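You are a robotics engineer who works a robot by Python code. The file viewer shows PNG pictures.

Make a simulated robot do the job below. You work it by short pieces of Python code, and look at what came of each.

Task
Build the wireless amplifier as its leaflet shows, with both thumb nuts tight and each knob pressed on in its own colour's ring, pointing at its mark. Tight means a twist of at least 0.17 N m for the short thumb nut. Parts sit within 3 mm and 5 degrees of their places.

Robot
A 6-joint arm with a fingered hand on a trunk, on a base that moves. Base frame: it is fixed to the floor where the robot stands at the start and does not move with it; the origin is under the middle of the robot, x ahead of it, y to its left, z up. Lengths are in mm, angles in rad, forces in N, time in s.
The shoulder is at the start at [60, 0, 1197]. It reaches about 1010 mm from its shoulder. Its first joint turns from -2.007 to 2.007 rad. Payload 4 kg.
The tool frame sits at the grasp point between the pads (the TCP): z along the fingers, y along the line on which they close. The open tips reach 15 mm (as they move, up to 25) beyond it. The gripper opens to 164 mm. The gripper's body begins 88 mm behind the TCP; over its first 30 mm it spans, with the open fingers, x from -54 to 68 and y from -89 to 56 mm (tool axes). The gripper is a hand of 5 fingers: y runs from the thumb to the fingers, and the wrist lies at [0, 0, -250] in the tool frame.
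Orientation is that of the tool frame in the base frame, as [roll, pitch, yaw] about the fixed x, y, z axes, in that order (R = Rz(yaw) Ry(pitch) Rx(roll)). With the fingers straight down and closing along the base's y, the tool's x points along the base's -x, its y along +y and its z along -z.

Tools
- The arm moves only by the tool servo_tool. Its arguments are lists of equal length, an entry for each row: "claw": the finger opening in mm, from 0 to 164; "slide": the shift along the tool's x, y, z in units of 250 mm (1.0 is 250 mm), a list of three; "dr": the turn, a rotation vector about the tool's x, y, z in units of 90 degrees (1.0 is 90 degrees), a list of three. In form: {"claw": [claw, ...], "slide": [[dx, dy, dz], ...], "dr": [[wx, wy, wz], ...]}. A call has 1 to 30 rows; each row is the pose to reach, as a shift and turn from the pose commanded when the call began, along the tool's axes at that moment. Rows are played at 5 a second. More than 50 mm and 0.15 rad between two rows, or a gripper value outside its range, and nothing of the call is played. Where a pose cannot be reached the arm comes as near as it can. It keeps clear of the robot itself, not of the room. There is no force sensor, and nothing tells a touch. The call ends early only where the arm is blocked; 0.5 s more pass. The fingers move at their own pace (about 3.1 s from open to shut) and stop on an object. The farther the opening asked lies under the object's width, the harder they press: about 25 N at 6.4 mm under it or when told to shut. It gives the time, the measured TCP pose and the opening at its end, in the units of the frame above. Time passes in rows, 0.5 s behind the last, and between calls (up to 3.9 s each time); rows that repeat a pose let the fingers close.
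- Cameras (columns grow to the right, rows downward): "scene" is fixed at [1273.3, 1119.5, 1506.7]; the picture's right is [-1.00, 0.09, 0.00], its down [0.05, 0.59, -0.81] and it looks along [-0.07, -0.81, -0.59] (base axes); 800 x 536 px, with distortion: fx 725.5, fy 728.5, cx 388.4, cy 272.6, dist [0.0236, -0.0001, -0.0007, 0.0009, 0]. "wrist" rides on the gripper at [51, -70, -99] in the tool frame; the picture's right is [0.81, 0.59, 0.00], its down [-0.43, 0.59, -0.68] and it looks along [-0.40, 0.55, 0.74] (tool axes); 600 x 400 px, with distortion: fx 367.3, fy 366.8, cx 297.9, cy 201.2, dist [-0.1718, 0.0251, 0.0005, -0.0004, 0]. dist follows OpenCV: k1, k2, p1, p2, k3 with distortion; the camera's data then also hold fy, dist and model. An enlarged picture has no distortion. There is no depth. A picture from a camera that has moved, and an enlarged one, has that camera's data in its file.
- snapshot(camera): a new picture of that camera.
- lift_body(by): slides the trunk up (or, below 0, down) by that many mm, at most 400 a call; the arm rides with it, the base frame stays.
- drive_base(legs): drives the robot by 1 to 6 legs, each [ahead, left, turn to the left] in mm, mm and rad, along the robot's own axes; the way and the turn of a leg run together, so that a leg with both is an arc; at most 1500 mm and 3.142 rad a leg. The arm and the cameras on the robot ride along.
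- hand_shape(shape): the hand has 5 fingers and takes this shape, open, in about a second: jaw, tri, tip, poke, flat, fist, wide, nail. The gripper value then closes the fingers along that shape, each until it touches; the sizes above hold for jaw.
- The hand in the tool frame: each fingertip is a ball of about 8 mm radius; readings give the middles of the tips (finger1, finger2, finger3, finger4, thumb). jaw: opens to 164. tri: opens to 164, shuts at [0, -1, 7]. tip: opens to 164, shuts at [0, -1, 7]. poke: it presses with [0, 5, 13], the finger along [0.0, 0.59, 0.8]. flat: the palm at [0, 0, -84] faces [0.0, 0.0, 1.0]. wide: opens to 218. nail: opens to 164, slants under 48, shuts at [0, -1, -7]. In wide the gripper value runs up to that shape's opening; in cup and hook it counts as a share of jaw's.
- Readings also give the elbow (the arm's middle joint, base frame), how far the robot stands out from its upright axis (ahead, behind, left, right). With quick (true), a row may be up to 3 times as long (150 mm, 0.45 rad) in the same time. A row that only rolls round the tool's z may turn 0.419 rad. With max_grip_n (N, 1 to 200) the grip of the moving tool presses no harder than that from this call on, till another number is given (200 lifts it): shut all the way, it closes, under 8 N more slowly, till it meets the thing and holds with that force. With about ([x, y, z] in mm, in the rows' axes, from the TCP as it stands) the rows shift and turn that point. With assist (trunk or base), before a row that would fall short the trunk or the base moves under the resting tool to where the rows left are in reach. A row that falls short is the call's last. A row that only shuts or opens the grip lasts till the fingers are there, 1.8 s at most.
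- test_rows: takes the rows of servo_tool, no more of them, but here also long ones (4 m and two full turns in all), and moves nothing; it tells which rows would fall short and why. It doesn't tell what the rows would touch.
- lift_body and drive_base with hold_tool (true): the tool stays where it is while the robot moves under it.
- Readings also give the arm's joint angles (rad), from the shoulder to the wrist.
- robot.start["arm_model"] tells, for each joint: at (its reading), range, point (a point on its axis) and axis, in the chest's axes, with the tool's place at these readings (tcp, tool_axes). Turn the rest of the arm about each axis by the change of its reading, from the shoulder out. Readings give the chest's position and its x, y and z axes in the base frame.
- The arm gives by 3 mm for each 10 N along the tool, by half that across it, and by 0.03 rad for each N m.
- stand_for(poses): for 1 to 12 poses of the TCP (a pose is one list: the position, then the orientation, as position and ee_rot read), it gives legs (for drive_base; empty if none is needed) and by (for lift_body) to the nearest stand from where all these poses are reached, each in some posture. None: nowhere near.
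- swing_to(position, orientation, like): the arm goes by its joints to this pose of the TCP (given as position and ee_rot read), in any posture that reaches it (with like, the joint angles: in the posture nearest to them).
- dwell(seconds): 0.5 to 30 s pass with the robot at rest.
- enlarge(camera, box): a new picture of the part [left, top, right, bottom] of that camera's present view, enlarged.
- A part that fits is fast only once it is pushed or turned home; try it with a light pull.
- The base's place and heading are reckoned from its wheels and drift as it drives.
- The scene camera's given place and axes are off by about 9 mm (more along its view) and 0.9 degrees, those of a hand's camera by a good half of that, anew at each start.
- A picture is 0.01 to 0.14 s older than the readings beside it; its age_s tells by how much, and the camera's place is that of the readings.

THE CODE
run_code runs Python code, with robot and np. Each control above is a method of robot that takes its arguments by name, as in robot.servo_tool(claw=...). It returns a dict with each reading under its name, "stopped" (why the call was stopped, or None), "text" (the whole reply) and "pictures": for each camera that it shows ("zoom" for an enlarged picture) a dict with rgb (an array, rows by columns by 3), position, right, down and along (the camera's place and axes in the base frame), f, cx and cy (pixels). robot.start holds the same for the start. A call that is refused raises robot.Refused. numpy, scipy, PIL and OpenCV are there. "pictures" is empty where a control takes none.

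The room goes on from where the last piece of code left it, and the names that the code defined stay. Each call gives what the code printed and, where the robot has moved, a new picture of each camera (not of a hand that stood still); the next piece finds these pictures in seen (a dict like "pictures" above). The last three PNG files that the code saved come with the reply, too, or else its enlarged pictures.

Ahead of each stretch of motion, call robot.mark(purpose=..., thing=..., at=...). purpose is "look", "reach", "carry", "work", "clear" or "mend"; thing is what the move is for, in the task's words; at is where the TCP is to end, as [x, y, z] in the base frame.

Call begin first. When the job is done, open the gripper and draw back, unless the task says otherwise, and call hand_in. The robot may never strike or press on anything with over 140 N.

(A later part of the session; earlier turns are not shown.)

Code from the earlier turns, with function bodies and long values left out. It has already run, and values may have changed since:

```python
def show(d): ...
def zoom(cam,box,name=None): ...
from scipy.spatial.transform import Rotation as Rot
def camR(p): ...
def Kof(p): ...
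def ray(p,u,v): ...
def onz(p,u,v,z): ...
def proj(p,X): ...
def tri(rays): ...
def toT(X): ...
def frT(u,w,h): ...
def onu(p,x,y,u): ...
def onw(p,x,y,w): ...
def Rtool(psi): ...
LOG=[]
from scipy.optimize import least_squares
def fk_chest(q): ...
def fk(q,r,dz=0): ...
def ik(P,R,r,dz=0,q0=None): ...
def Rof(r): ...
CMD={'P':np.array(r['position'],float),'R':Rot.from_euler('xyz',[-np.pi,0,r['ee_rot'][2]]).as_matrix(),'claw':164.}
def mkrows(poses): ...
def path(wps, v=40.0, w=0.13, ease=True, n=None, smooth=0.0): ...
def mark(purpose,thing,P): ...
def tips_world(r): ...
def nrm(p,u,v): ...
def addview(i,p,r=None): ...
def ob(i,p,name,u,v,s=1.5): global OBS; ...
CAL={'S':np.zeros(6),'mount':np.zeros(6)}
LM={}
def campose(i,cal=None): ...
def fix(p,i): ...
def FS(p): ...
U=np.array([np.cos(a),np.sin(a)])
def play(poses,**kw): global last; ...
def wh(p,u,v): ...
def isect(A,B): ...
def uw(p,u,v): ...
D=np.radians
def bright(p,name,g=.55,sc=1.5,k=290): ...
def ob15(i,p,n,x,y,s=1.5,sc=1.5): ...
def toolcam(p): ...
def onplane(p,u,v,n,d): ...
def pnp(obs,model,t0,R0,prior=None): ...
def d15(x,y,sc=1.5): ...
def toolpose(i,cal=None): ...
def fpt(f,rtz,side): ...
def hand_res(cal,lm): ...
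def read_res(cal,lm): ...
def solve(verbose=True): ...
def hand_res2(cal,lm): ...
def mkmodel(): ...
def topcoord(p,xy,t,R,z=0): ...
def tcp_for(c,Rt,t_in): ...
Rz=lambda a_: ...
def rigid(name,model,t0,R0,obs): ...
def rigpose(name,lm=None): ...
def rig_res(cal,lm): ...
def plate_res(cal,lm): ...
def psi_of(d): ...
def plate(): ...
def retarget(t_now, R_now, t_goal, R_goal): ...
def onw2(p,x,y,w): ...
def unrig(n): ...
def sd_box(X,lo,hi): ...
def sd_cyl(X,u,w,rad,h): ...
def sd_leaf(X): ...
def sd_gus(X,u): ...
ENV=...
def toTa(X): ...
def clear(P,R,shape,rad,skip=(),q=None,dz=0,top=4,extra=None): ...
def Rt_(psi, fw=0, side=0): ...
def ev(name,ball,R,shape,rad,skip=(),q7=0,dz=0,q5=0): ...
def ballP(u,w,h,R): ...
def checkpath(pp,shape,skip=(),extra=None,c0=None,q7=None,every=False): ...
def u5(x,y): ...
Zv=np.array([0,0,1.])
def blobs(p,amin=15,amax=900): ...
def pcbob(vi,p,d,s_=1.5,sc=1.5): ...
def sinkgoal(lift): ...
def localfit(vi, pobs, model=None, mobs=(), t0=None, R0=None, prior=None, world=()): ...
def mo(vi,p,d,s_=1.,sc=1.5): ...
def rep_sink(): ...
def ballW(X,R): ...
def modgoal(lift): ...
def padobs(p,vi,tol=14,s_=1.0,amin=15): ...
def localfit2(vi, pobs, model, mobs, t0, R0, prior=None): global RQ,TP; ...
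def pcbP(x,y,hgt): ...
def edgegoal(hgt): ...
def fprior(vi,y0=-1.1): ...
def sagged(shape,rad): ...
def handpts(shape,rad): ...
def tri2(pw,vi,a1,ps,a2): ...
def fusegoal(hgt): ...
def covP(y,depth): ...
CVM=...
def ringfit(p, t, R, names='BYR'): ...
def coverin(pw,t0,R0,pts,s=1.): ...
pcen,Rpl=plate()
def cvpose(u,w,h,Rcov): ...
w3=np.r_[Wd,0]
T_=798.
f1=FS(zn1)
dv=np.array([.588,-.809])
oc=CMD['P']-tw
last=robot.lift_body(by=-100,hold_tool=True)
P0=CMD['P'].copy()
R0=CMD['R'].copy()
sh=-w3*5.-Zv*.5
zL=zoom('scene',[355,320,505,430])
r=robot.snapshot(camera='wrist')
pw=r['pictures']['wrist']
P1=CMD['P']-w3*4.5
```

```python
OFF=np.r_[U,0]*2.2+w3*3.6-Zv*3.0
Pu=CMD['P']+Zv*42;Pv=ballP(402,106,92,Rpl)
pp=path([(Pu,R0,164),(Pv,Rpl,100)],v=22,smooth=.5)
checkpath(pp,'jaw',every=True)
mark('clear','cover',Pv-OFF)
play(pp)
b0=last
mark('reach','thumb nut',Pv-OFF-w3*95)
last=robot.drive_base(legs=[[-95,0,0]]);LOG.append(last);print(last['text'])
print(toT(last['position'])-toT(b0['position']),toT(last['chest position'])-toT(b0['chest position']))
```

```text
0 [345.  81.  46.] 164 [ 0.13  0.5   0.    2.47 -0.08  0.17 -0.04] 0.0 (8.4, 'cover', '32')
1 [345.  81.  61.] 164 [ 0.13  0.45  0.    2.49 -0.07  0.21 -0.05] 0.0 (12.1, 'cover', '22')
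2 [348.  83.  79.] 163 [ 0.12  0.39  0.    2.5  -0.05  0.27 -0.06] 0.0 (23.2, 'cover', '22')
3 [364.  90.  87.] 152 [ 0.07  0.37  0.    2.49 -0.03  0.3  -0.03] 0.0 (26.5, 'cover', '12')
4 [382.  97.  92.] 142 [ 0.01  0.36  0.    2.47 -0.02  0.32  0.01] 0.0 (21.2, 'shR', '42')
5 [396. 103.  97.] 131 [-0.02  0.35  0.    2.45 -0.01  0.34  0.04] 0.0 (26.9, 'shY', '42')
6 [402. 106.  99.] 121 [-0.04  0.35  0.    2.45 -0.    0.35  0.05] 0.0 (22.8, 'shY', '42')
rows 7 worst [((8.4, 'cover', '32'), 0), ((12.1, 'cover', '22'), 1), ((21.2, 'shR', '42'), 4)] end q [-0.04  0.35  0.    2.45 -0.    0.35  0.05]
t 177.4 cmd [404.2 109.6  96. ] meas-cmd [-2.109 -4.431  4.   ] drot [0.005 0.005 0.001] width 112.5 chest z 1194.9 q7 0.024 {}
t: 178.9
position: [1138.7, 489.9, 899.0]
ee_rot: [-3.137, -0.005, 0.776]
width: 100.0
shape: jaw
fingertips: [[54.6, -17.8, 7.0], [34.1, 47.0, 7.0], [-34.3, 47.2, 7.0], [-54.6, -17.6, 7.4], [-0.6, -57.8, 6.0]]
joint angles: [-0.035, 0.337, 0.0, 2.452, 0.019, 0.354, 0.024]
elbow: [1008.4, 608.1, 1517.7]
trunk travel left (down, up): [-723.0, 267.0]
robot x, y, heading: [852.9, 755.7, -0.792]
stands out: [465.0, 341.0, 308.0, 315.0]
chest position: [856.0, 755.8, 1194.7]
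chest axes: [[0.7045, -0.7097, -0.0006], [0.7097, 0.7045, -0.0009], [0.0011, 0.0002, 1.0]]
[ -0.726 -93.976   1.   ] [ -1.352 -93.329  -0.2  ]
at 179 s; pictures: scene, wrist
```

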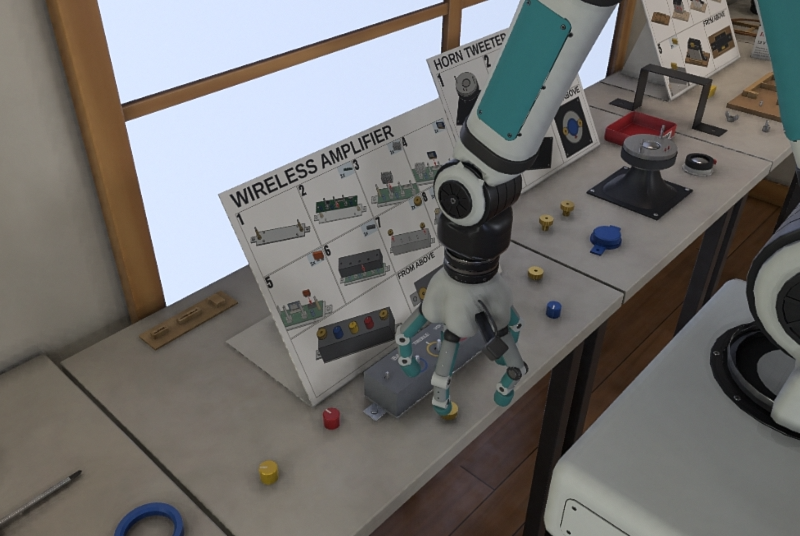

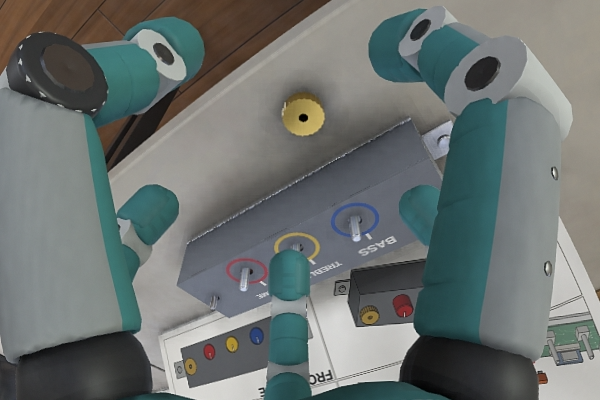

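```python
CMD['P']=CMD['P']+(np.array(last['position'])-np.array(b0['position']))*[1,1,0]
r=robot.snapshot(camera='wrist');pw=r['pictures']['wrist'];addview('W37',pw,last)
zw=zoom('wrist',[160,200,340,330]);bright(zw,'z1',sc=2)
zw2=zoom('wrist',[270,80,480,250]);bright(zw2,'z2',sc=2)
zL=zoom('scene',[355,355,475,430]);bright(zL,'z3',sc=1.5,g=.7)
print(list(LM.keys()))
```

```text
['cv_blue', 'cv_h1', 'cv_red', 'cv_yel', 'driver', 'leafBL', 'leafTL', 'ymark_i', 'ymark_o', 'p_cBR', 'p_chipBL', 'p_chipBR', 'p_fBL', 'p_fBR', 'p_fFL', 'p_fFR', 'p_hsR', 'p_pad1', 'p_pad2', 'p_pad3', 'p_pad4', 'p_rBL', 'p_rBR', 'p_rFL', 'p_rFR', 'p_sBL', 'p_sBR', 'p_sFL', 'p_sFR', 'p_shB', 'p_shR', 'p_shY', 'tblBR', 'p_hsL', 'H_dis', 'H_disT', 'H_mid', 'H_midT', 'bmark_i', 'bmark_o', 'lf_fr', 'lf_nut', 'nut2', 'plBR', 'plFR', 'postL', 'postR', 'scrR', 'soBR', 'soFR', 'tabFR', 'soFL', 'pcb_r', 'pcb_t', 'fu_TBR', 'fu_TFR', 'hs_BFL', 'hs_TBL', 'hs_TBR', 'hs_TFL', 'hs_TFR', 'md_BFL', 'md_BFR', 'md_TBL', 'md_TBR', 'md_TFL', 'md_TFR', 'fu_BFR', 'fu_TBL', 'fu_TFL', 'sh_TL', 'sh_TR']
at 179 s; pictures: z1.png, z2.png, z3.png
```

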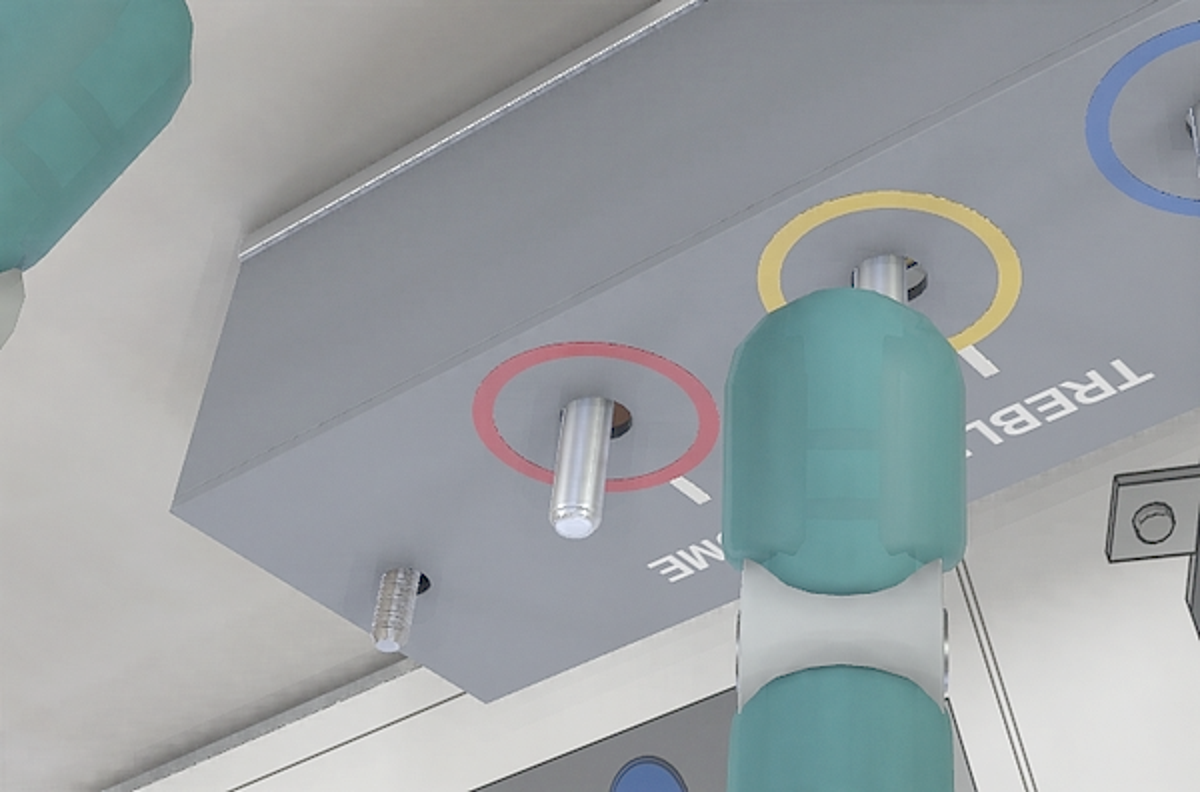

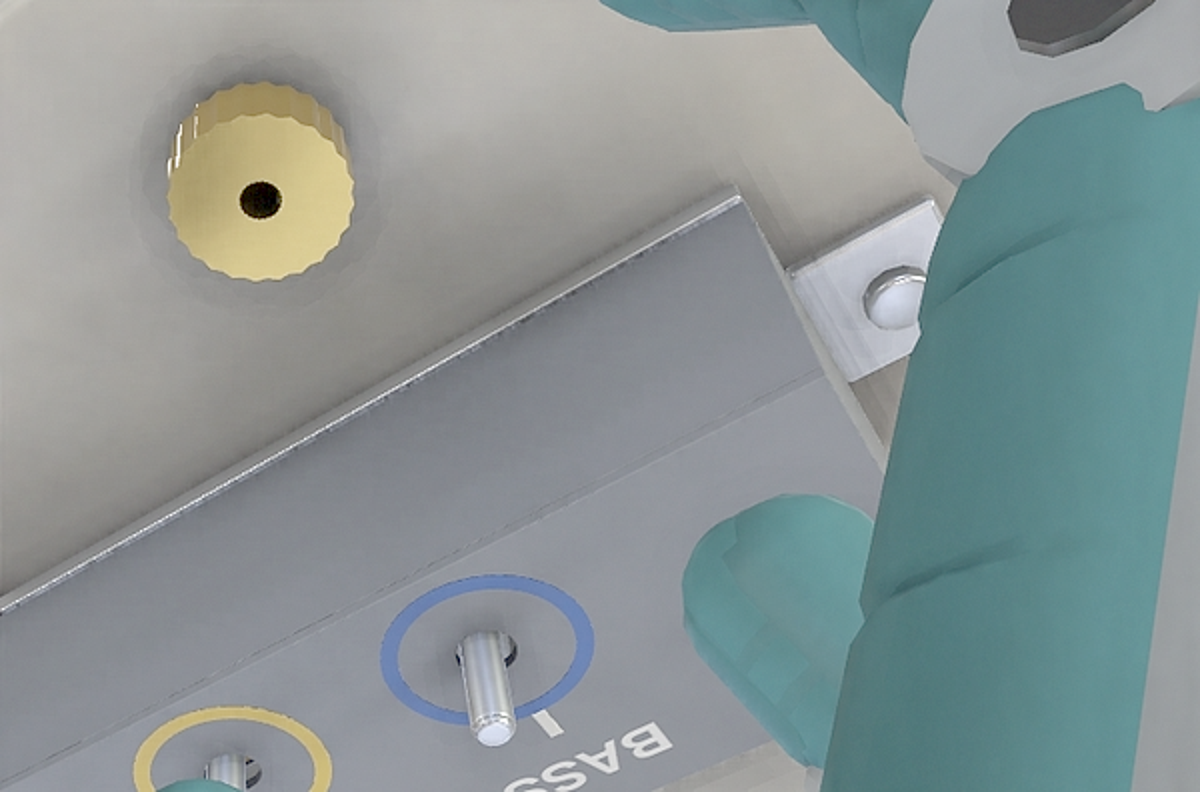

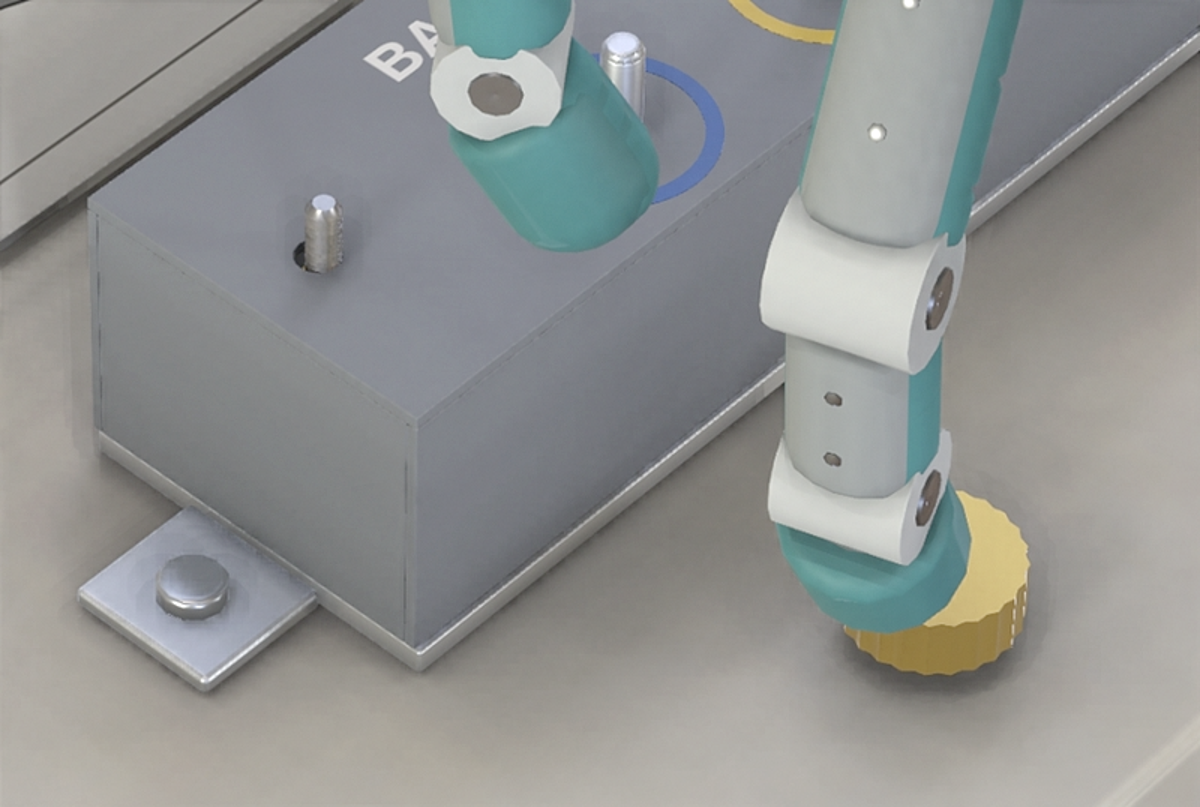

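```python
def wfit(vi,world,mobs=(),t0=None,R0=None,sp=(.8,.8,.8,.003,.003,.003),prior=None,model=None):
    model=model or CVM;cS=campose('S')
    def f(x):
        cal=dict(CAL);cal[vi]=x[:6];cw=campose(vi,cal);res=[x[:6]/np.array(sp)]
        for Xw,xy,s_ in world:
            X=cw[1].T@(Xw-cw[0]);res.append((X[:2]/X[2]-xy)/s_)
        if t0 is not None:
            R=Rot.from_rotvec(x[9:]).as_matrix()@R0;t=x[6:9]
            for i,n,xy,s_ in mobs:
                c_=cS if i=='S' else cw;X=c_[1].T@(R@model[n]+t-c_[0]);res.append((X[:2]/X[2]-xy)/s_)
            if prior is not None: res.append(prior(t,R))
        return np.concatenate(res)
    x0=np.zeros(6) if t0 is None else np.r_[np.zeros(6),t0,0,0,0]
    s=least_squares(f,x0,x_scale=np.tile([1,1,1,.002,.002,.002],len(x0)//6),loss='soft_l1',f_scale=2.);CAL[vi]=s.x[:6]
    print('view',s.x[:3],s.x[3:6]*1000,'res',s.fun[6:].round(1))
    if t0 is not None: return s.x[6:9],Rot.from_rotvec(s.x[9:]).as_matrix()@R0
def wo(p,X,xy,s_=1.,sc=1.5): return (X,nrm(p,*d15(*xy,sc)),s_/p['f'])
mobs=mo('W37',zw,dict(cFR=(170,511),cBR=(486,703),R=(595,417),bFR=(240,261)),1.,sc=2)+mo('W37',zw2,dict(B=(487,650),cFL=(825,374),bFL=(741,201)),1.2,sc=2)
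mobs+=mo('S',zL,dict(cBL=(87,200),cFL=(416,419),hL=(317,256),bBL=(97,429),bFL=(416,647)),1.2)
world=[wo(zw,LM['postR'],(388,645),1.,2)]
tC,RCv=wfit('W37',world,mobs,frT(347.4,106.5,47),Rpl,sp=(4,4,1,.003,.003,.008),prior=lambda t,R:np.r_[Rot.from_matrix(Rpl.T@R).as_rotvec()/[.004,.003,.005],(toT(t)-[347.4,106,47])/[.7,.7,.7]])
print(toT(tC),np.degrees(Rot.from_matrix(Rpl.T@RCv).as_rotvec()))
tw,Rw=toolpose('W37');print('true tool',toT(tw),'cmd',toT(CMD['P']),'OFF',toT(CMD['P'])-toT(tw),np.degrees(Rot.from_matrix(CMD['R'].T@Rw).as_rotvec()))
X,e=tri([ray(fix(zw2,'W37'),*d15(261,200,2)),ray(f1,*d15(623,376))]);print('nut1',toT(X),e)
X2,e=tri([ray(fix(zw2,'W37'),*d15(492,734,2)),ray(FS(zL),*d15(622,46))]);print('shB',toT(X2),e)
print('shR',toT(onz(fix(zw,'W37'),*d15(574,524,2),T_+63.3)))
```

```text
view [-1.005 -0.221  0.066] [ 1.095 -0.166 -2.666] res [ 0.4 -0.9 -0.3  0.6 -1.  -0.8  0.3  0.   0.4  1.3 -1.1  0.4  0.2  0.1  0.8 -0.6  1.2  0.4 -0.2 -0.3  1.5 -0.1 -1.2 -0.  -1.5  1.1  0.6  0.3 -0.1 -0.3  1.
 -0.1]
[347.178 106.71   46.9  ] [ 0.128  0.045 -0.034]
true tool [401.513  11.907 100.573] cmd [403.474  15.624  96.   ] OFF [ 1.96   3.716 -4.573] [0.196 0.399 0.203]
nut1 [396.207  32.493  15.459] [0.07, 0.07]
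shB [390.429  93.785  62.258] [0.24, 0.24]
shR [303.402  93.38   63.3  ]
at 179 s; pictures: none, as the robot has not moved
```

```python
OFF=np.r_[U,0]*2.0+w3*3.7-Zv*4.0
ENV['cover']=lambda X,cu=(347.2,106.7),a_=D(0.5):sd_box(np.c_[(X[:,0]-cu[0])*np.cos(a_)-(X[:,1]-cu[1])*np.sin(a_),(X[:,0]-cu[0])*np.sin(a_)+(X[:,1]-cu[1])*np.cos(a_),X[:,2]],[-101.3,-29.2,0],[101.3,29.2,47])
n1=np.array([396.2,32.5]);ENV['nut1']=lambda X:sd_cyl(X,396.2,32.5,12.5,15.5)
Rn=Rt_(0.5)@Rot.from_rotvec([-.002,-.004,0]).as_matrix()
def npose(tot,h=12.8): c=n1+dv*tot;return ballP(c[0],c[1],h,Rn)
pp=path([(npose(26,45),Rn,84),(npose(26),Rn,84)],v=22,smooth=.5)
checkpath(pp,'jaw',skip=('table',),every=True);print(robot.test_rows(**mkrows(pp))['text'][:80])
mark('reach','thumb nut',npose(26)-OFF)
play(pp);print(last['fingertips'],last['joint angles'])
r=robot.snapshot(camera='wrist');pw=r['pictures']['wrist'];bright(pw,'w0');addview('W38',pw,last)
zL=zoom('scene',[400,360,520,450]);bright(zL,'z3',sc=1.5,g=.7)
```

```text
0 [403.  12.  93.] 98 [-0.05  0.36  0.    2.45 -0.    0.33  0.06] 0.0 (35.8, 'cover', '22')
1 [406.  12.  79.] 93 [-0.06  0.41  0.    2.44 -0.01  0.29  0.07] 0.0 (24.9, 'cover', '22')
2 [410.  12.  60.] 87 [-0.07  0.47  0.    2.43 -0.01  0.24  0.09] 0.0 (16.5, 'cover', '22')
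3 [412.  11.  41.] 84 [-0.08  0.54  0.    2.41 -0.02  0.19  0.1 ] 0.0 (10.7, 'cover', '21')
4 [412.  11.  27.] 84 [-0.08  0.59  0.    2.4  -0.03  0.16  0.11] 0.0 (4.3, 'nut1', '32')
5 [412.  11.  20.] 84 [-0.08  0.61  0.    2.39 -0.03  0.14  0.11] 0.0 (3.1, 'cover', '31')
rows 6 worst [((3.1, 'cover', '31'), 5), ((4.3, 'nut1', '32'), 4), ((10.7, 'cover', '21'), 3)] end q [-0.08  0.61  0.    2.39 -0.03  0.14  0.11]
every row is in reach
fingertips at the last pose, as now bent (base frame): [[1
t 180.6 cmd [413.516  15.152  15.8  ] meas-cmd [-0.839 -4.157  4.9  ] drot [0.007 0.009 0.001] width 84.0 chest z 1194.7 q7 0.031 {}
[[48.5, -15.6, 6.8], [29.7, 39.8, 6.4], [-29.5, 40.8, 7.3], [-47.1, -15.4, 6.2], [0.4, -49.9, 6.9]] [-0.066, 0.602, 0.0, 2.393, 0.044, 0.147, 0.031]
at 181 s; pictures: scene, wrist, w0.png, z3.png
```

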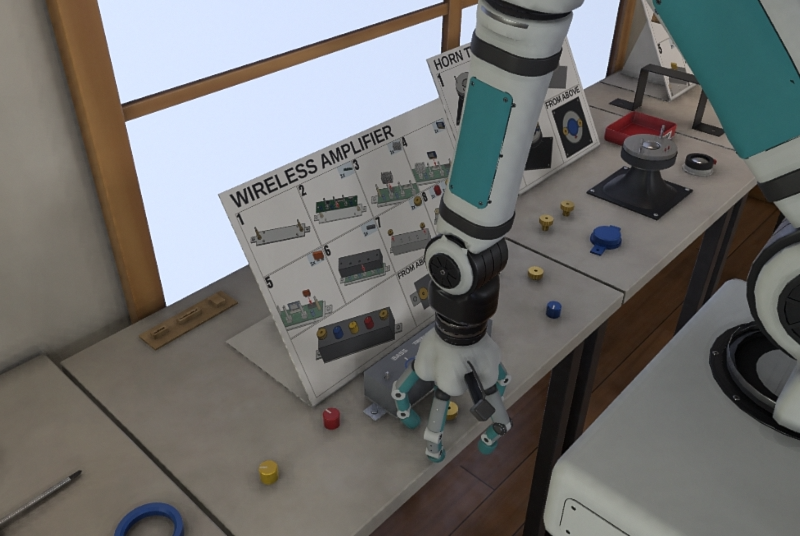

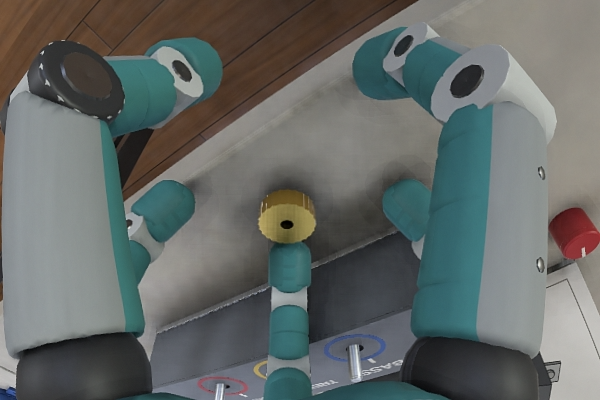

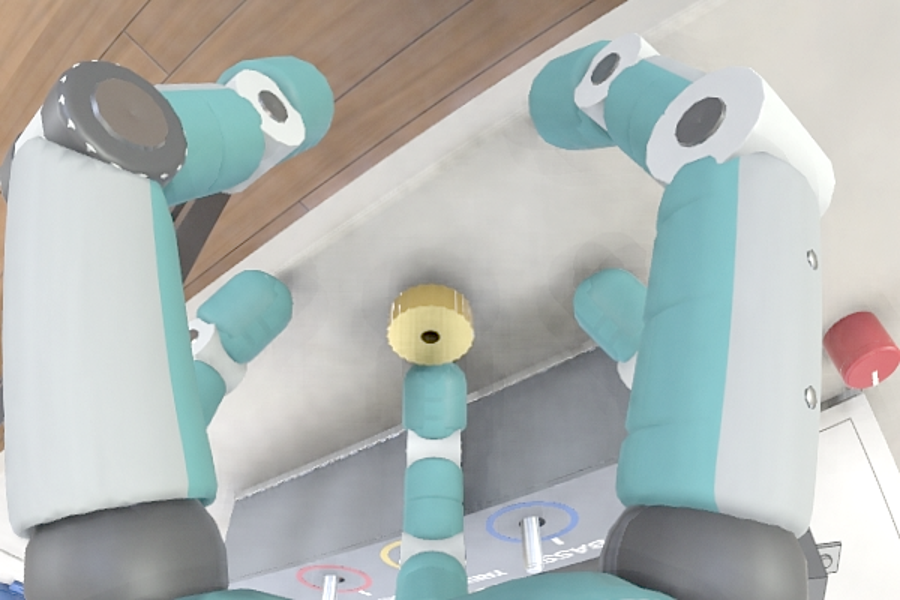

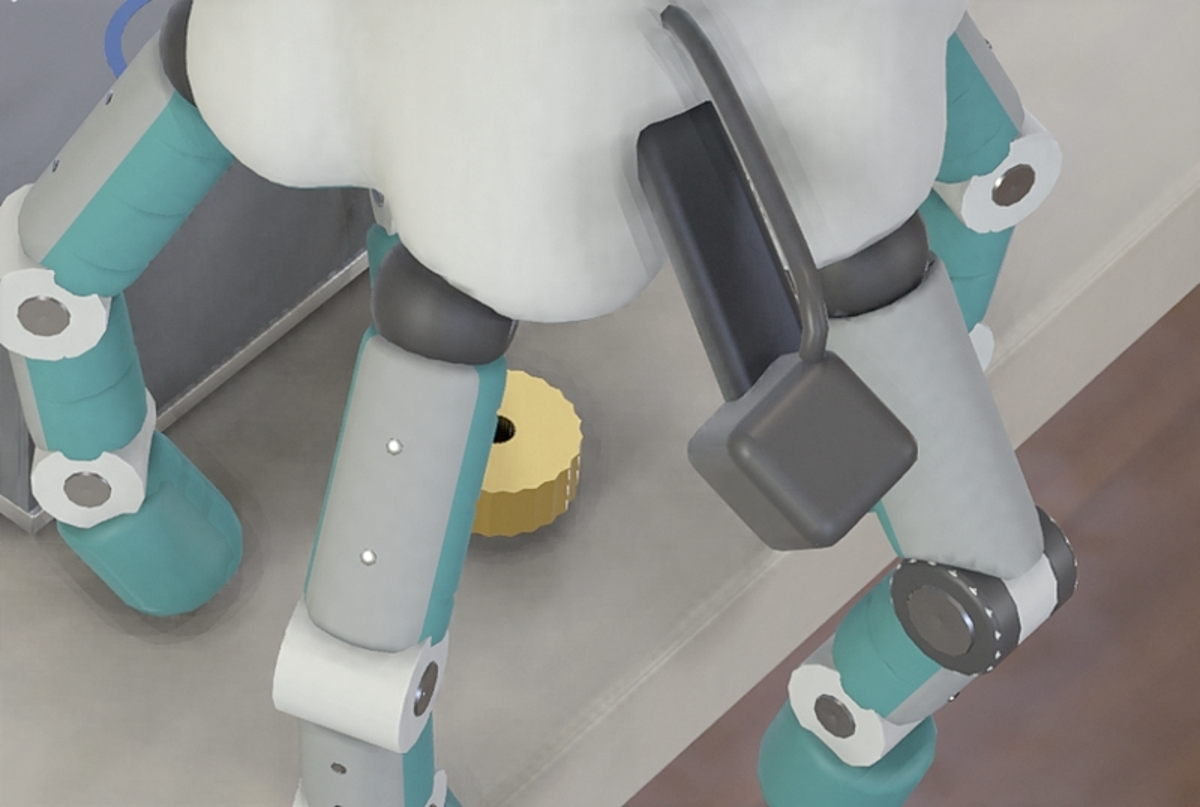

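```python
LM['nut1']=X
wfit('W38',[wo(pw,X,(430,337),.5),wo(pw,tC+RCv@CVM['bFL'],(598,349),1.),wo(pw,tC+RCv@CVM['B'],(532,521),1.),wo(pw,tC+RCv@CVM['R'],(333,578),1.)])
tw,Rw=toolpose('W38');print(toT(tw),'nut in tool',Rw.T@(X-tw),np.degrees(Rot.from_matrix(Rt_(0.5).T@Rw).as_rotvec()),'OFF',toT(CMD['P'])-toT(tw))
```

```text
view [0.272 0.909 0.642] [ 0.831 -0.696  2.287] res [ -0.3   0.7  32.7 -15.3  -1.8   0.5   0.2  -0.1]
[412.868  10.754  21.101] nut in tool [-16.872  21.63    5.435] [0.223 0.419 0.05 ] OFF [ 0.648  4.398 -5.301]
at 181 s; pictures: none, as the robot has not moved
```

```python
OFF=np.r_[U,0]*1.0+w3*4.2-Zv*5.2
pp=[(npose(tot,12.6),Rn,c) for c,tot in((76,25.3),(67,23.3),(58,20.8),(49,18),(41,15.4),(34,13.3),(29,12.2))]
mark('reach','thumb nut',pp[-1][0]-OFF)
play(pp);print(last['fingertips'])
r=robot.snapshot(camera='wrist');pw=r['pictures']['wrist'];addview('W39',pw,last)
zw=zoom('wrist',[200,90,380,230]);bright(zw,'z1',sc=1.5)
zL=zoom('scene',[400,360,520,450]);bright(zL,'z3',sc=1.5,g=.7)
```

```text
t 182.5 cmd [404.401  26.816  14.4  ] meas-cmd [-2.132 -4.323  3.6  ] drot [0.007 0.009 0.001] width 31.9 chest z 1194.6 q7 0.003 {}
[[17.6, -5.9, 4.1], [11.2, 14.1, 3.7], [-11.5, 15.3, 3.8], [-18.4, -5.7, 3.5], [0.6, -19.0, 5.1]]
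at 182 s; pictures: scene, wrist, z1.png, z3.png
```

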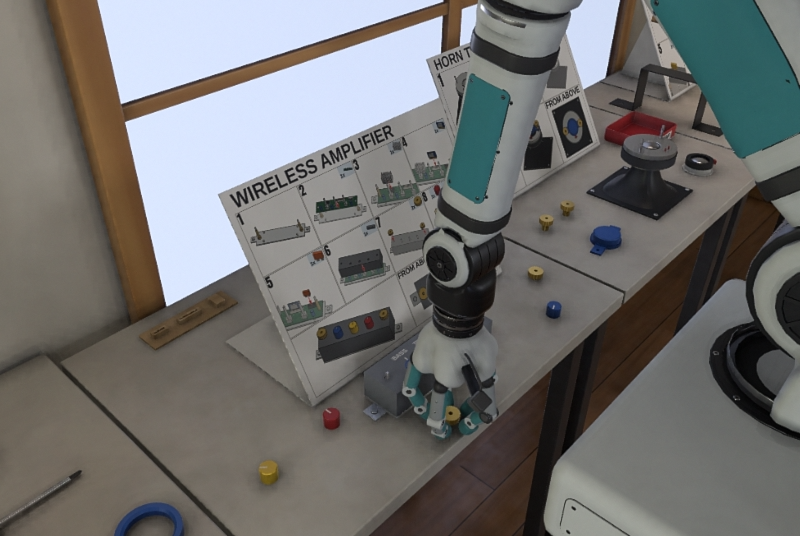

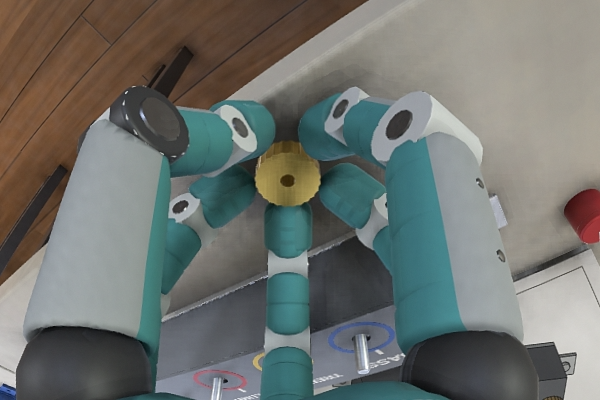

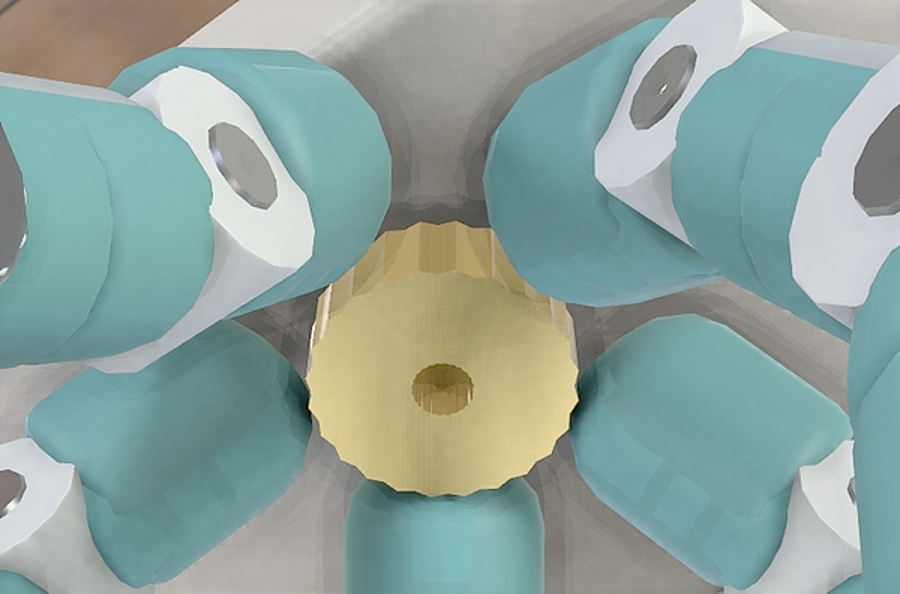

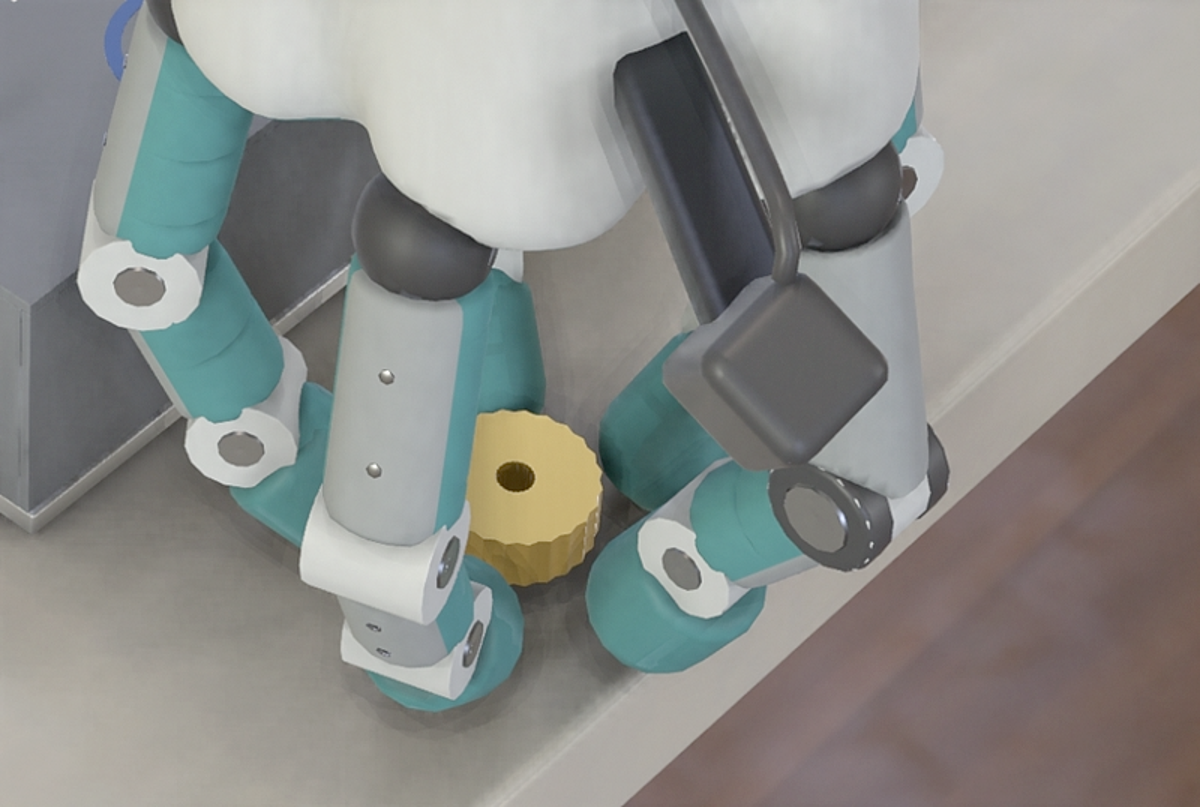

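```python
for r_ in LOG:
    if 'fingertips' in r_:
        F=np.array(r_['fingertips']);print(r_['t'],r_['shape'],r_['width'],np.hypot(F[:,0],F[:,1]).round(0),F[:,2].round(0),'h',round(toT(r_['position'])[2],1))
X,e=tri([ray(fix(zw,'W39'),*d15(443,389)),ray(FS(zL),*d15(515,477))]);print(toT(X),e)
tw,Rw=toolpose('W39');print(toT(tw),Rw.T@(X-tw))
```

```text
1.4 jaw 164.1 [90. 90. 90. 89. 91.] [6. 8. 6. 7. 7.] h 309.3
7.8 jaw 164.1 [90. 90. 90. 89. 91.] [6. 8. 6. 7. 7.] h 309.5
11.0 jaw 164.1 [90. 90. 90. 89. 91.] [6. 8. 6. 7. 7.] h 314.3
11.9 tri 164.1 [114.  90.  90. 115.  91.] [-9.  8.  6. -8.  7.] h 315.6
15.7 tri 82.7 [119.  49.  49. 119.  49.] [-12.   7.   7. -12.   6.] h 127.8
17.6 tri 78.4 [119.  47.  47. 119.  47.] [-12.   8.   7. -12.   7.] h 23.0
20.0 tri 46.9 [110.  28.  28. 113.  24.] [-2.  5.  4. -6.  3.] h 17.1
25.0 tri 99.5 [119.  57.  58. 119.  58.] [-11.   6.   7. -12.   7.] h 77.3
26.0 tri 109.0 [119.  63.  63. 119.  63.] [-11.   7.   7. -12.   7.] h 74.4
30.8 jaw 25.7 [20. 20. 20. 19. 21.] [6. 6. 6. 6. 7.] h 58.4
33.3 jaw 0.0 [ 8. 10.  9.  6.  6.] [7. 8. 8. 9. 8.] h 83.1
39.8 jaw 0.0 [ 9. 11.  9.  5.  6.] [ 8.  9.  8. 10.  7.] h 189.2
42.3 jaw 0.0 [ 9. 11.  9.  5.  6.] [ 8.  9.  8. 10.  7.] h 107.2
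44.6 jaw 0.0 [10. 10.  8.  5.  6.] [ 8.  9.  7. 10.  7.] h 78.4
46.3 jaw 0.0 [10. 11.  9.  5.  6.] [ 8.  9.  8. 10.  7.] h 55.9
49.3 jaw 43.1 [29. 29. 29. 29. 30.] [6. 7. 7. 8. 7.] h 111.4
55.1 tri 41.8 [114.  29.  29. 118.  29.] [ -6.   7.   7. -10.   6.] h 60.4
57.8 tri 21.5 [105.  17.  17. 104.  18.] [-1.  6.  6.  1.  6.] h 34.3
59.1 tri 20.7 [ 94.  17.  17. 100.  18.] [4. 6. 6. 3. 6.] h 61.3
65.6 tri 20.7 [ 94.  19.  16. 100.  19.] [4. 6. 6. 3. 7.] h 49.5
66.4 tri 20.7 [ 94.  19.  16. 100.  19.] [4. 6. 6. 3. 7.] h 41.6
68.5 tri 21.7 [ 94.  18.  15. 100.  19.] [4. 5. 4. 3. 7.] h 38.8
69.6 tri 21.3 [ 94.  16.  15. 100.  19.] [4. 6. 5. 3. 7.] h 38.2
71.1 tri 32.4 [ 98.  23.  21. 103.  24.] [3. 6. 4. 1. 6.] h 39.6
75.1 tri 3.8 [118.  10.   9. 117.   8.] [-10.   6.   6.  -9.   6.] h 52.9
78.5 tri 20.1 [107.  19.  19. 109.  18.] [-1.  6.  7. -3.  7.] h 43.8
79.1 tri 19.6 [102.  19.  19. 109.  18.] [ 1.  6.  7. -3.  7.] h 45.3
81.2 tri 33.4 [117.  25.  25. 119.  25.] [ -9.   7.   7. -11.   7.] h 66.8
85.8 tri 24.4 [117.  20.  20. 119.  19.] [-11.   7.   6. -11.   7.] h 61.7
88.3 tri 1.2 [111.  11.  11. 113.   9.] [-4.  8.  6. -6.  7.] h 33.2
89.8 tri 1.9 [100.  10.  11.  99.   9.] [2. 7. 6. 2. 7.] h 55.4
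95.9 tri 0.6 [94.  9. 10. 94.  9.] [5. 8. 7. 5. 7.] h 56.7
96.9 tri 0.6 [94.  9. 10. 94.  9.] [5. 8. 7. 5. 7.] h 46.3
98.6 tri 1.0 [94.  9. 10. 94.  9.] [5. 8. 6. 5. 7.] h 44.2
100.5 tri 1.8 [94.  8.  8. 94.  9.] [5. 6. 6. 5. 7.] h 39.4
102.0 tri 1.8 [94.  8.  8. 94.  9.] [5. 6. 6. 5. 7.] h 39.9
104.1 tri 23.2 [116.  19.  21. 117.  20.] [ -8.   7.   6. -11.   7.] h 81.6
109.4 tri 23.6 [116.  19.  21. 119.  20.] [ -8.   7.   6. -10.   7.] h 50.9
111.6 tri 3.9 [114.   9.  10. 113.  10.] [-6.  7.  7. -6.  6.] h 30.1
113.1 tri 3.4 [ 94.   9.  11. 103.  10.] [5. 7. 6. 1. 6.] h 59.3
117.9 tri 3.4 [ 94.   9.  10. 103.   8.] [5. 7. 7. 1. 6.] h 50.6
119.3 tri 3.8 [ 94.  10.   9. 103.   8.] [5. 6. 7. 1. 6.] h 45.8
120.8 tri 4.1 [ 94.  10.   8. 103.   8.] [5. 6. 6. 1. 6.] h 40.9
122.5 tri 4.8 [ 94.  10.   9. 103.   7.] [5. 6. 6. 1. 4.] h 35.4
125.2 tri 50.7 [119.  34.  34. 117.  34.] [-11.   7.   7. -10.   7.] h 120.9
130.0 jaw 147.3 [81. 83. 81. 82. 83.] [6. 7. 6. 7. 6.] h 37.0
133.0 jaw 114.9 [64. 65. 65. 64. 62.] [7. 6. 6. 7. 6.] h 38.1
134.5 jaw 112.8 [64. 63. 64. 65. 63.] [6. 6. 6. 6. 6.] h 69.9
137.2 jaw 147.8 [81. 81. 82. 82. 82.] [7. 7. 6. 6. 7.] h 37.9
141.5 jaw 96.1 [59. 58. 57. 58. 55.] [6. 6. 7. 7. 7.] h 37.0
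143.0 jaw 97.6 [58. 59. 58. 58. 55.] [7. 8. 7. 7. 7.] h 60.3
148.1 jaw 95.1 [57. 56. 57. 58. 55.] [6. 8. 7. 5. 7.] h 105.0
150.0 jaw 95.0 [57. 56. 55. 58. 55.] [6. 8. 6. 6. 7.] h 62.8
151.1 jaw 94.6 [57. 56. 55. 57. 55.] [6. 8. 6. 6. 7.] h 59.4
153.4 jaw 94.3 [57. 56. 55. 55. 55.] [6. 8. 6. 6. 7.] h 42.2
156.1 jaw 141.6 [82. 77. 76. 83. 79.] [5. 6. 8. 5. 7.] h 43.5
157.7 jaw 138.5 [78. 77. 78. 78. 79.] [7. 8. 6. 6. 7.] h 128.9
159.6 jaw 149.4 [83. 83. 84. 82. 83.] [7. 6. 7. 6. 8.] h 58.6
162.4 jaw 107.4 [67. 62. 63. 67. 59.] [5. 7. 7. 6. 5.] h 58.5
164.1 jaw 103.0 [59. 62. 61. 59. 59.] [8. 7. 5. 7. 7.] h 60.7
165.0 jaw 102.8 [59. 61. 60. 59. 59.] [6. 7. 6. 6. 7.] h 58.8
167.2 jaw 102.8 [60. 60. 60. 59. 59.] [6. 7. 6. 7. 7.] h 59.5
169.9 jaw 102.5 [59. 60. 60. 59. 59.] [7. 6. 6. 7. 7.] h 39.0
174.6 jaw 156.6 [97. 89. 88. 95. 86.] [3. 6. 8. 4. 7.] h 40.0
175.5 jaw 163.8 [91. 89. 90. 90. 91.] [7. 6. 8. 7. 8.] h 39.2
177.4 jaw 112.5 [61. 60. 62. 60. 63.] [7. 7. 7. 7. 7.] h 100.0
178.9 jaw 100.0 [57. 58. 58. 57. 58.] [7. 7. 7. 7. 6.] h 101.0
180.6 jaw 84.0 [51. 50. 50. 50. 50.] [7. 6. 7. 6. 7.] h 20.7
182.5 jaw 31.9 [19. 18. 19. 19. 19.] [4. 4. 4. 4. 5.] h 18.0
[402.781  23.475  16.82 ] [0.18, 0.18]
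[402.316  23.814  18.112] [ 0.461 -0.329  1.296]
at 182 s; pictures: none, as the robot has not moved
```

```python
P0=CMD['P'].copy()
pp=[(P0+Zv*d,Rn,c) for d,c in((0.5,18),(2,0),(7,0),(17,0),(31,0),(45,0),(54,0))]
mark('carry','thumb nut',pp[-1][0]-OFF)
play(pp,max_grip_n=18);print(last['fingertips'])
r=robot.snapshot(camera='wrist');pw=r['pictures']['wrist'];addview('W40',pw,last)
zw=zoom('wrist',[230,125,350,225]);bright(zw,'z1',sc=2)
zL=zoom('scene',[410,335,500,405]);bright(zL,'z3',sc=1.5,g=.7)
```

```text
t 184.4 cmd [404.401  26.816  68.4  ] meas-cmd [-2.678 -3.182  4.3  ] drot [0.007 0.009 0.001] width 30.8 chest z 1194.6 q7 0.019 {}
[[17.1, -5.7, 4.1], [8.7, 14.3, 3.3], [-10.0, 13.1, 4.4], [-16.6, -4.8, 3.3], [-0.3, -16.7, 4.4]]
at 184 s; pictures: scene, wrist, z1.png, z3.png
```

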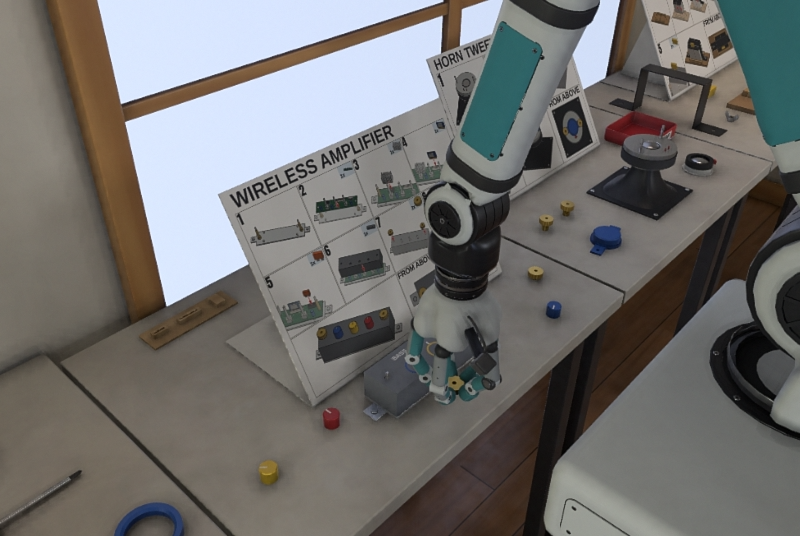

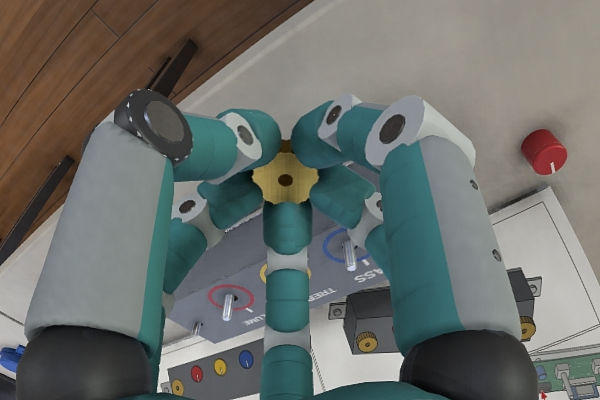

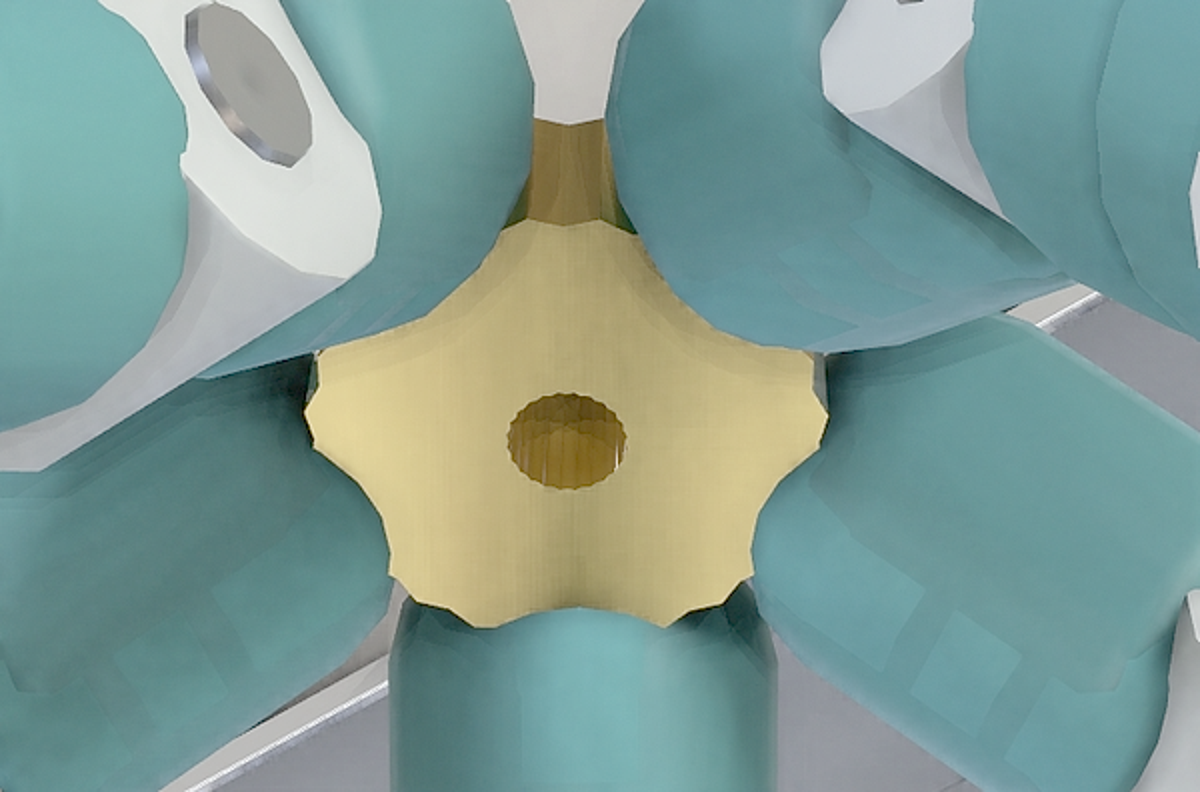

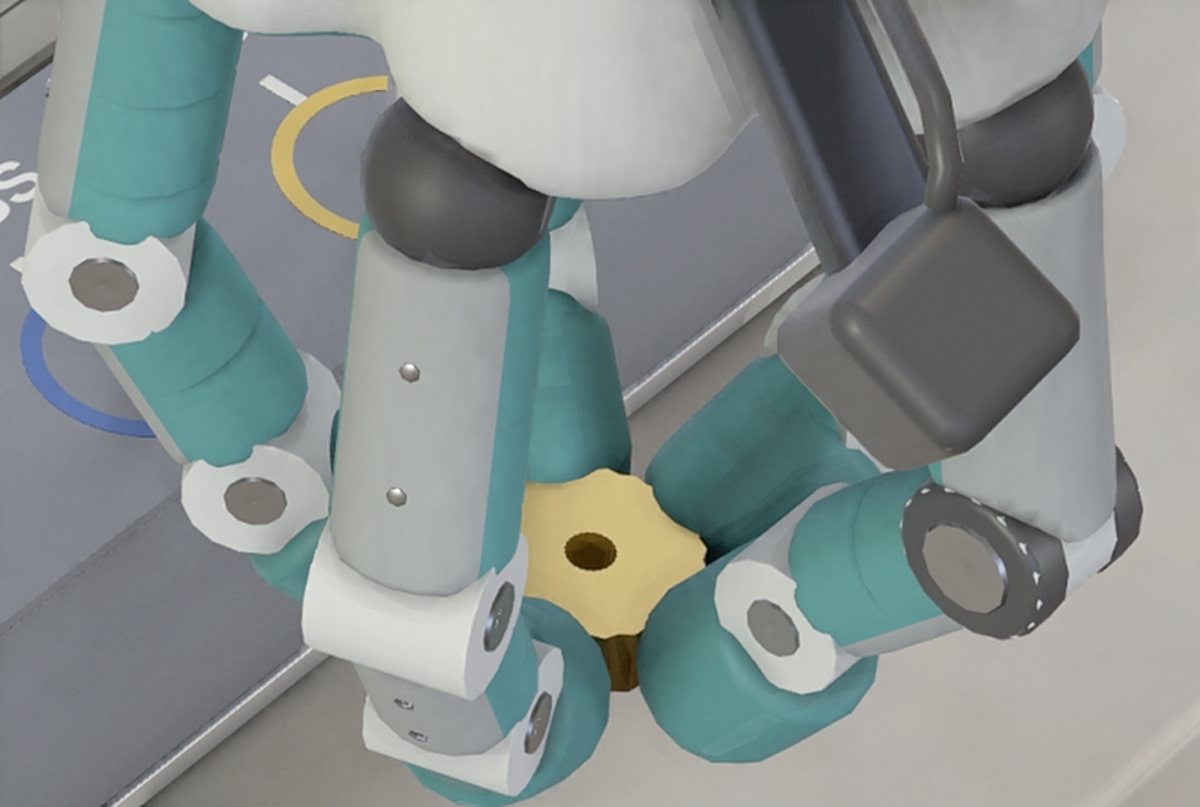

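```python
def circres(cam,t,R,pts,rad,z):
    out=[]
    for xy in pts:
        o,d=ray(cam,*xy);c=t+R[:,2]*z;k=((c-o)@R[:,2])/(d@R[:,2]);out.append(np.linalg.norm(o+d*k-c)-rad)
    return np.array(out)
def discfit(obs,t0,R0,tilt=.06):
    # obs: (camera, kind, points, radius, depth, sigma); kind 'c' = the axis point at that depth, 'r' = points of the circle
    def f(x):
        R=R0@Rot.from_rotvec([x[3],x[4],0]).as_matrix();t=x[:3];res=[x[3:]/tilt]
        for cam,kind,pts,rad,z,s_ in obs:
            if kind=='c':
                o,d=ray(cam,*pts);v=t+R[:,2]*z-o;res.append((v-d*(v@d))/s_)
            else: res.append(circres(cam,t,R,pts,rad,z)/s_)
        return np.concatenate(res)
    s=least_squares(f,np.r_[t0,0,0],x_scale=[1,1,1,.02,.02],loss='soft_l1',f_scale=2.)
    sd=np.sqrt(np.diag(np.linalg.inv(s.jac.T@s.jac)));print('res',s.fun.round(1),'sd',sd[:3].round(2),np.degrees(sd[3:]).round(2))
    return s.x[:3],R0@Rot.from_rotvec([s.x[3],s.x[4],0]).as_matrix()
def dd(l,sc): return [d15(*xy,sc) for xy in l]
tw,Rw=toolpose('W40');cw=fix(zw,'W40');cs=FS(zL)
obs=[(cw,'c',d15(567,441,2),0,0,.06),(cw,'r',dd([(304,412),(829,416),(390,575),(752,573),(487,629),(667,627),(530,218),(602,219)],2),12.5,0,.08),(cw,'r',dd([(540,119),(600,119)],2),12.5,9,.15),
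     (cs,'c',d15(590,551),0,0,.5)]
tn,Rn_=discfit(obs,tw+Rw@[0,0,1],Rw)
tni=Rw.T@(tn-tw);Rni=Rw.T@Rn_;print(toT(tn),tni,np.degrees(Rot.from_matrix(Rni).as_rotvec()))
for a in np.arange(0,360,15):
    pass
print('side line',[ (proj(cw,tn+Rn_@np.array([12.4*.588,-12.4*.809,z]))[0]*2).round() for z in(0,9)])
```

```text
res [-0.9 -0.5 -0.1  0.4 -0.4  1.1  1.2 -3.1 -4.4  0.9  1.2 -0.1  0.1 -0.6 -0.4  1.8 -0.8  0.5] sd [0.06 0.33 0.43] [0.63 0.77]
[402.291  22.994  71.21 ] [-0.301 -0.896  1.899] [-2.961 -1.558  0.   ]
side line [array([563., 218.]), array([569., 117.])]
at 184 s; pictures: none, as the robot has not moved
```

```python
er=np.array([.809,.588,0]);ed=np.array([-.588,.809,0])
def tooth(a,z=0,r=12.5): return r*(er*np.cos(D(a))+ed*np.sin(D(a)))+[0,0,z]
NM={'c':np.zeros(3),'a':tooth(-7.5),'b':tooth(187.5),'d':tooth(52.5),'e':tooth(127.5),'f':tooth(67.5),'g':tooth(-82.5),'h':tooth(262.5),'i':tooth(262.5,9),'j':tooth(-82.5,9)}
ztc=toolcam(zw) if False else cw
pts=dict(c=(567,441),a=(829,416),b=(304,412),d=(722,603),e=(412,602),f=(667,627),g=(602,219),h=(530,218),i=(534,118),j=(602,120))
t_,R_,res=pnp([(cw,n,np.array(d15(*xy,2))) for n,xy in pts.items()],NM,tn,Rn_);print(Rw.T@(t_-tw),np.degrees(Rot.from_matrix(Rw.T@R_).as_rotvec()),(res*2).round(1))
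print('scene check',(proj(cs,t_)[0]*1.5).round(),(590,551))
```

```text
[ 0.007 -1.251  1.215] [-2.359 -2.397  0.497] [ 0.3  0.8 -0.1 -0.7  0.4  0.6 -1.   0.3  3.5  0.1 -3.1  1.2  0.1 -0.  -0.6  0.5 -0.2 -0.6  0.8 -2.1]
scene check [582. 545.] (590, 551)
at 184 s; pictures: none, as the robot has not moved
```

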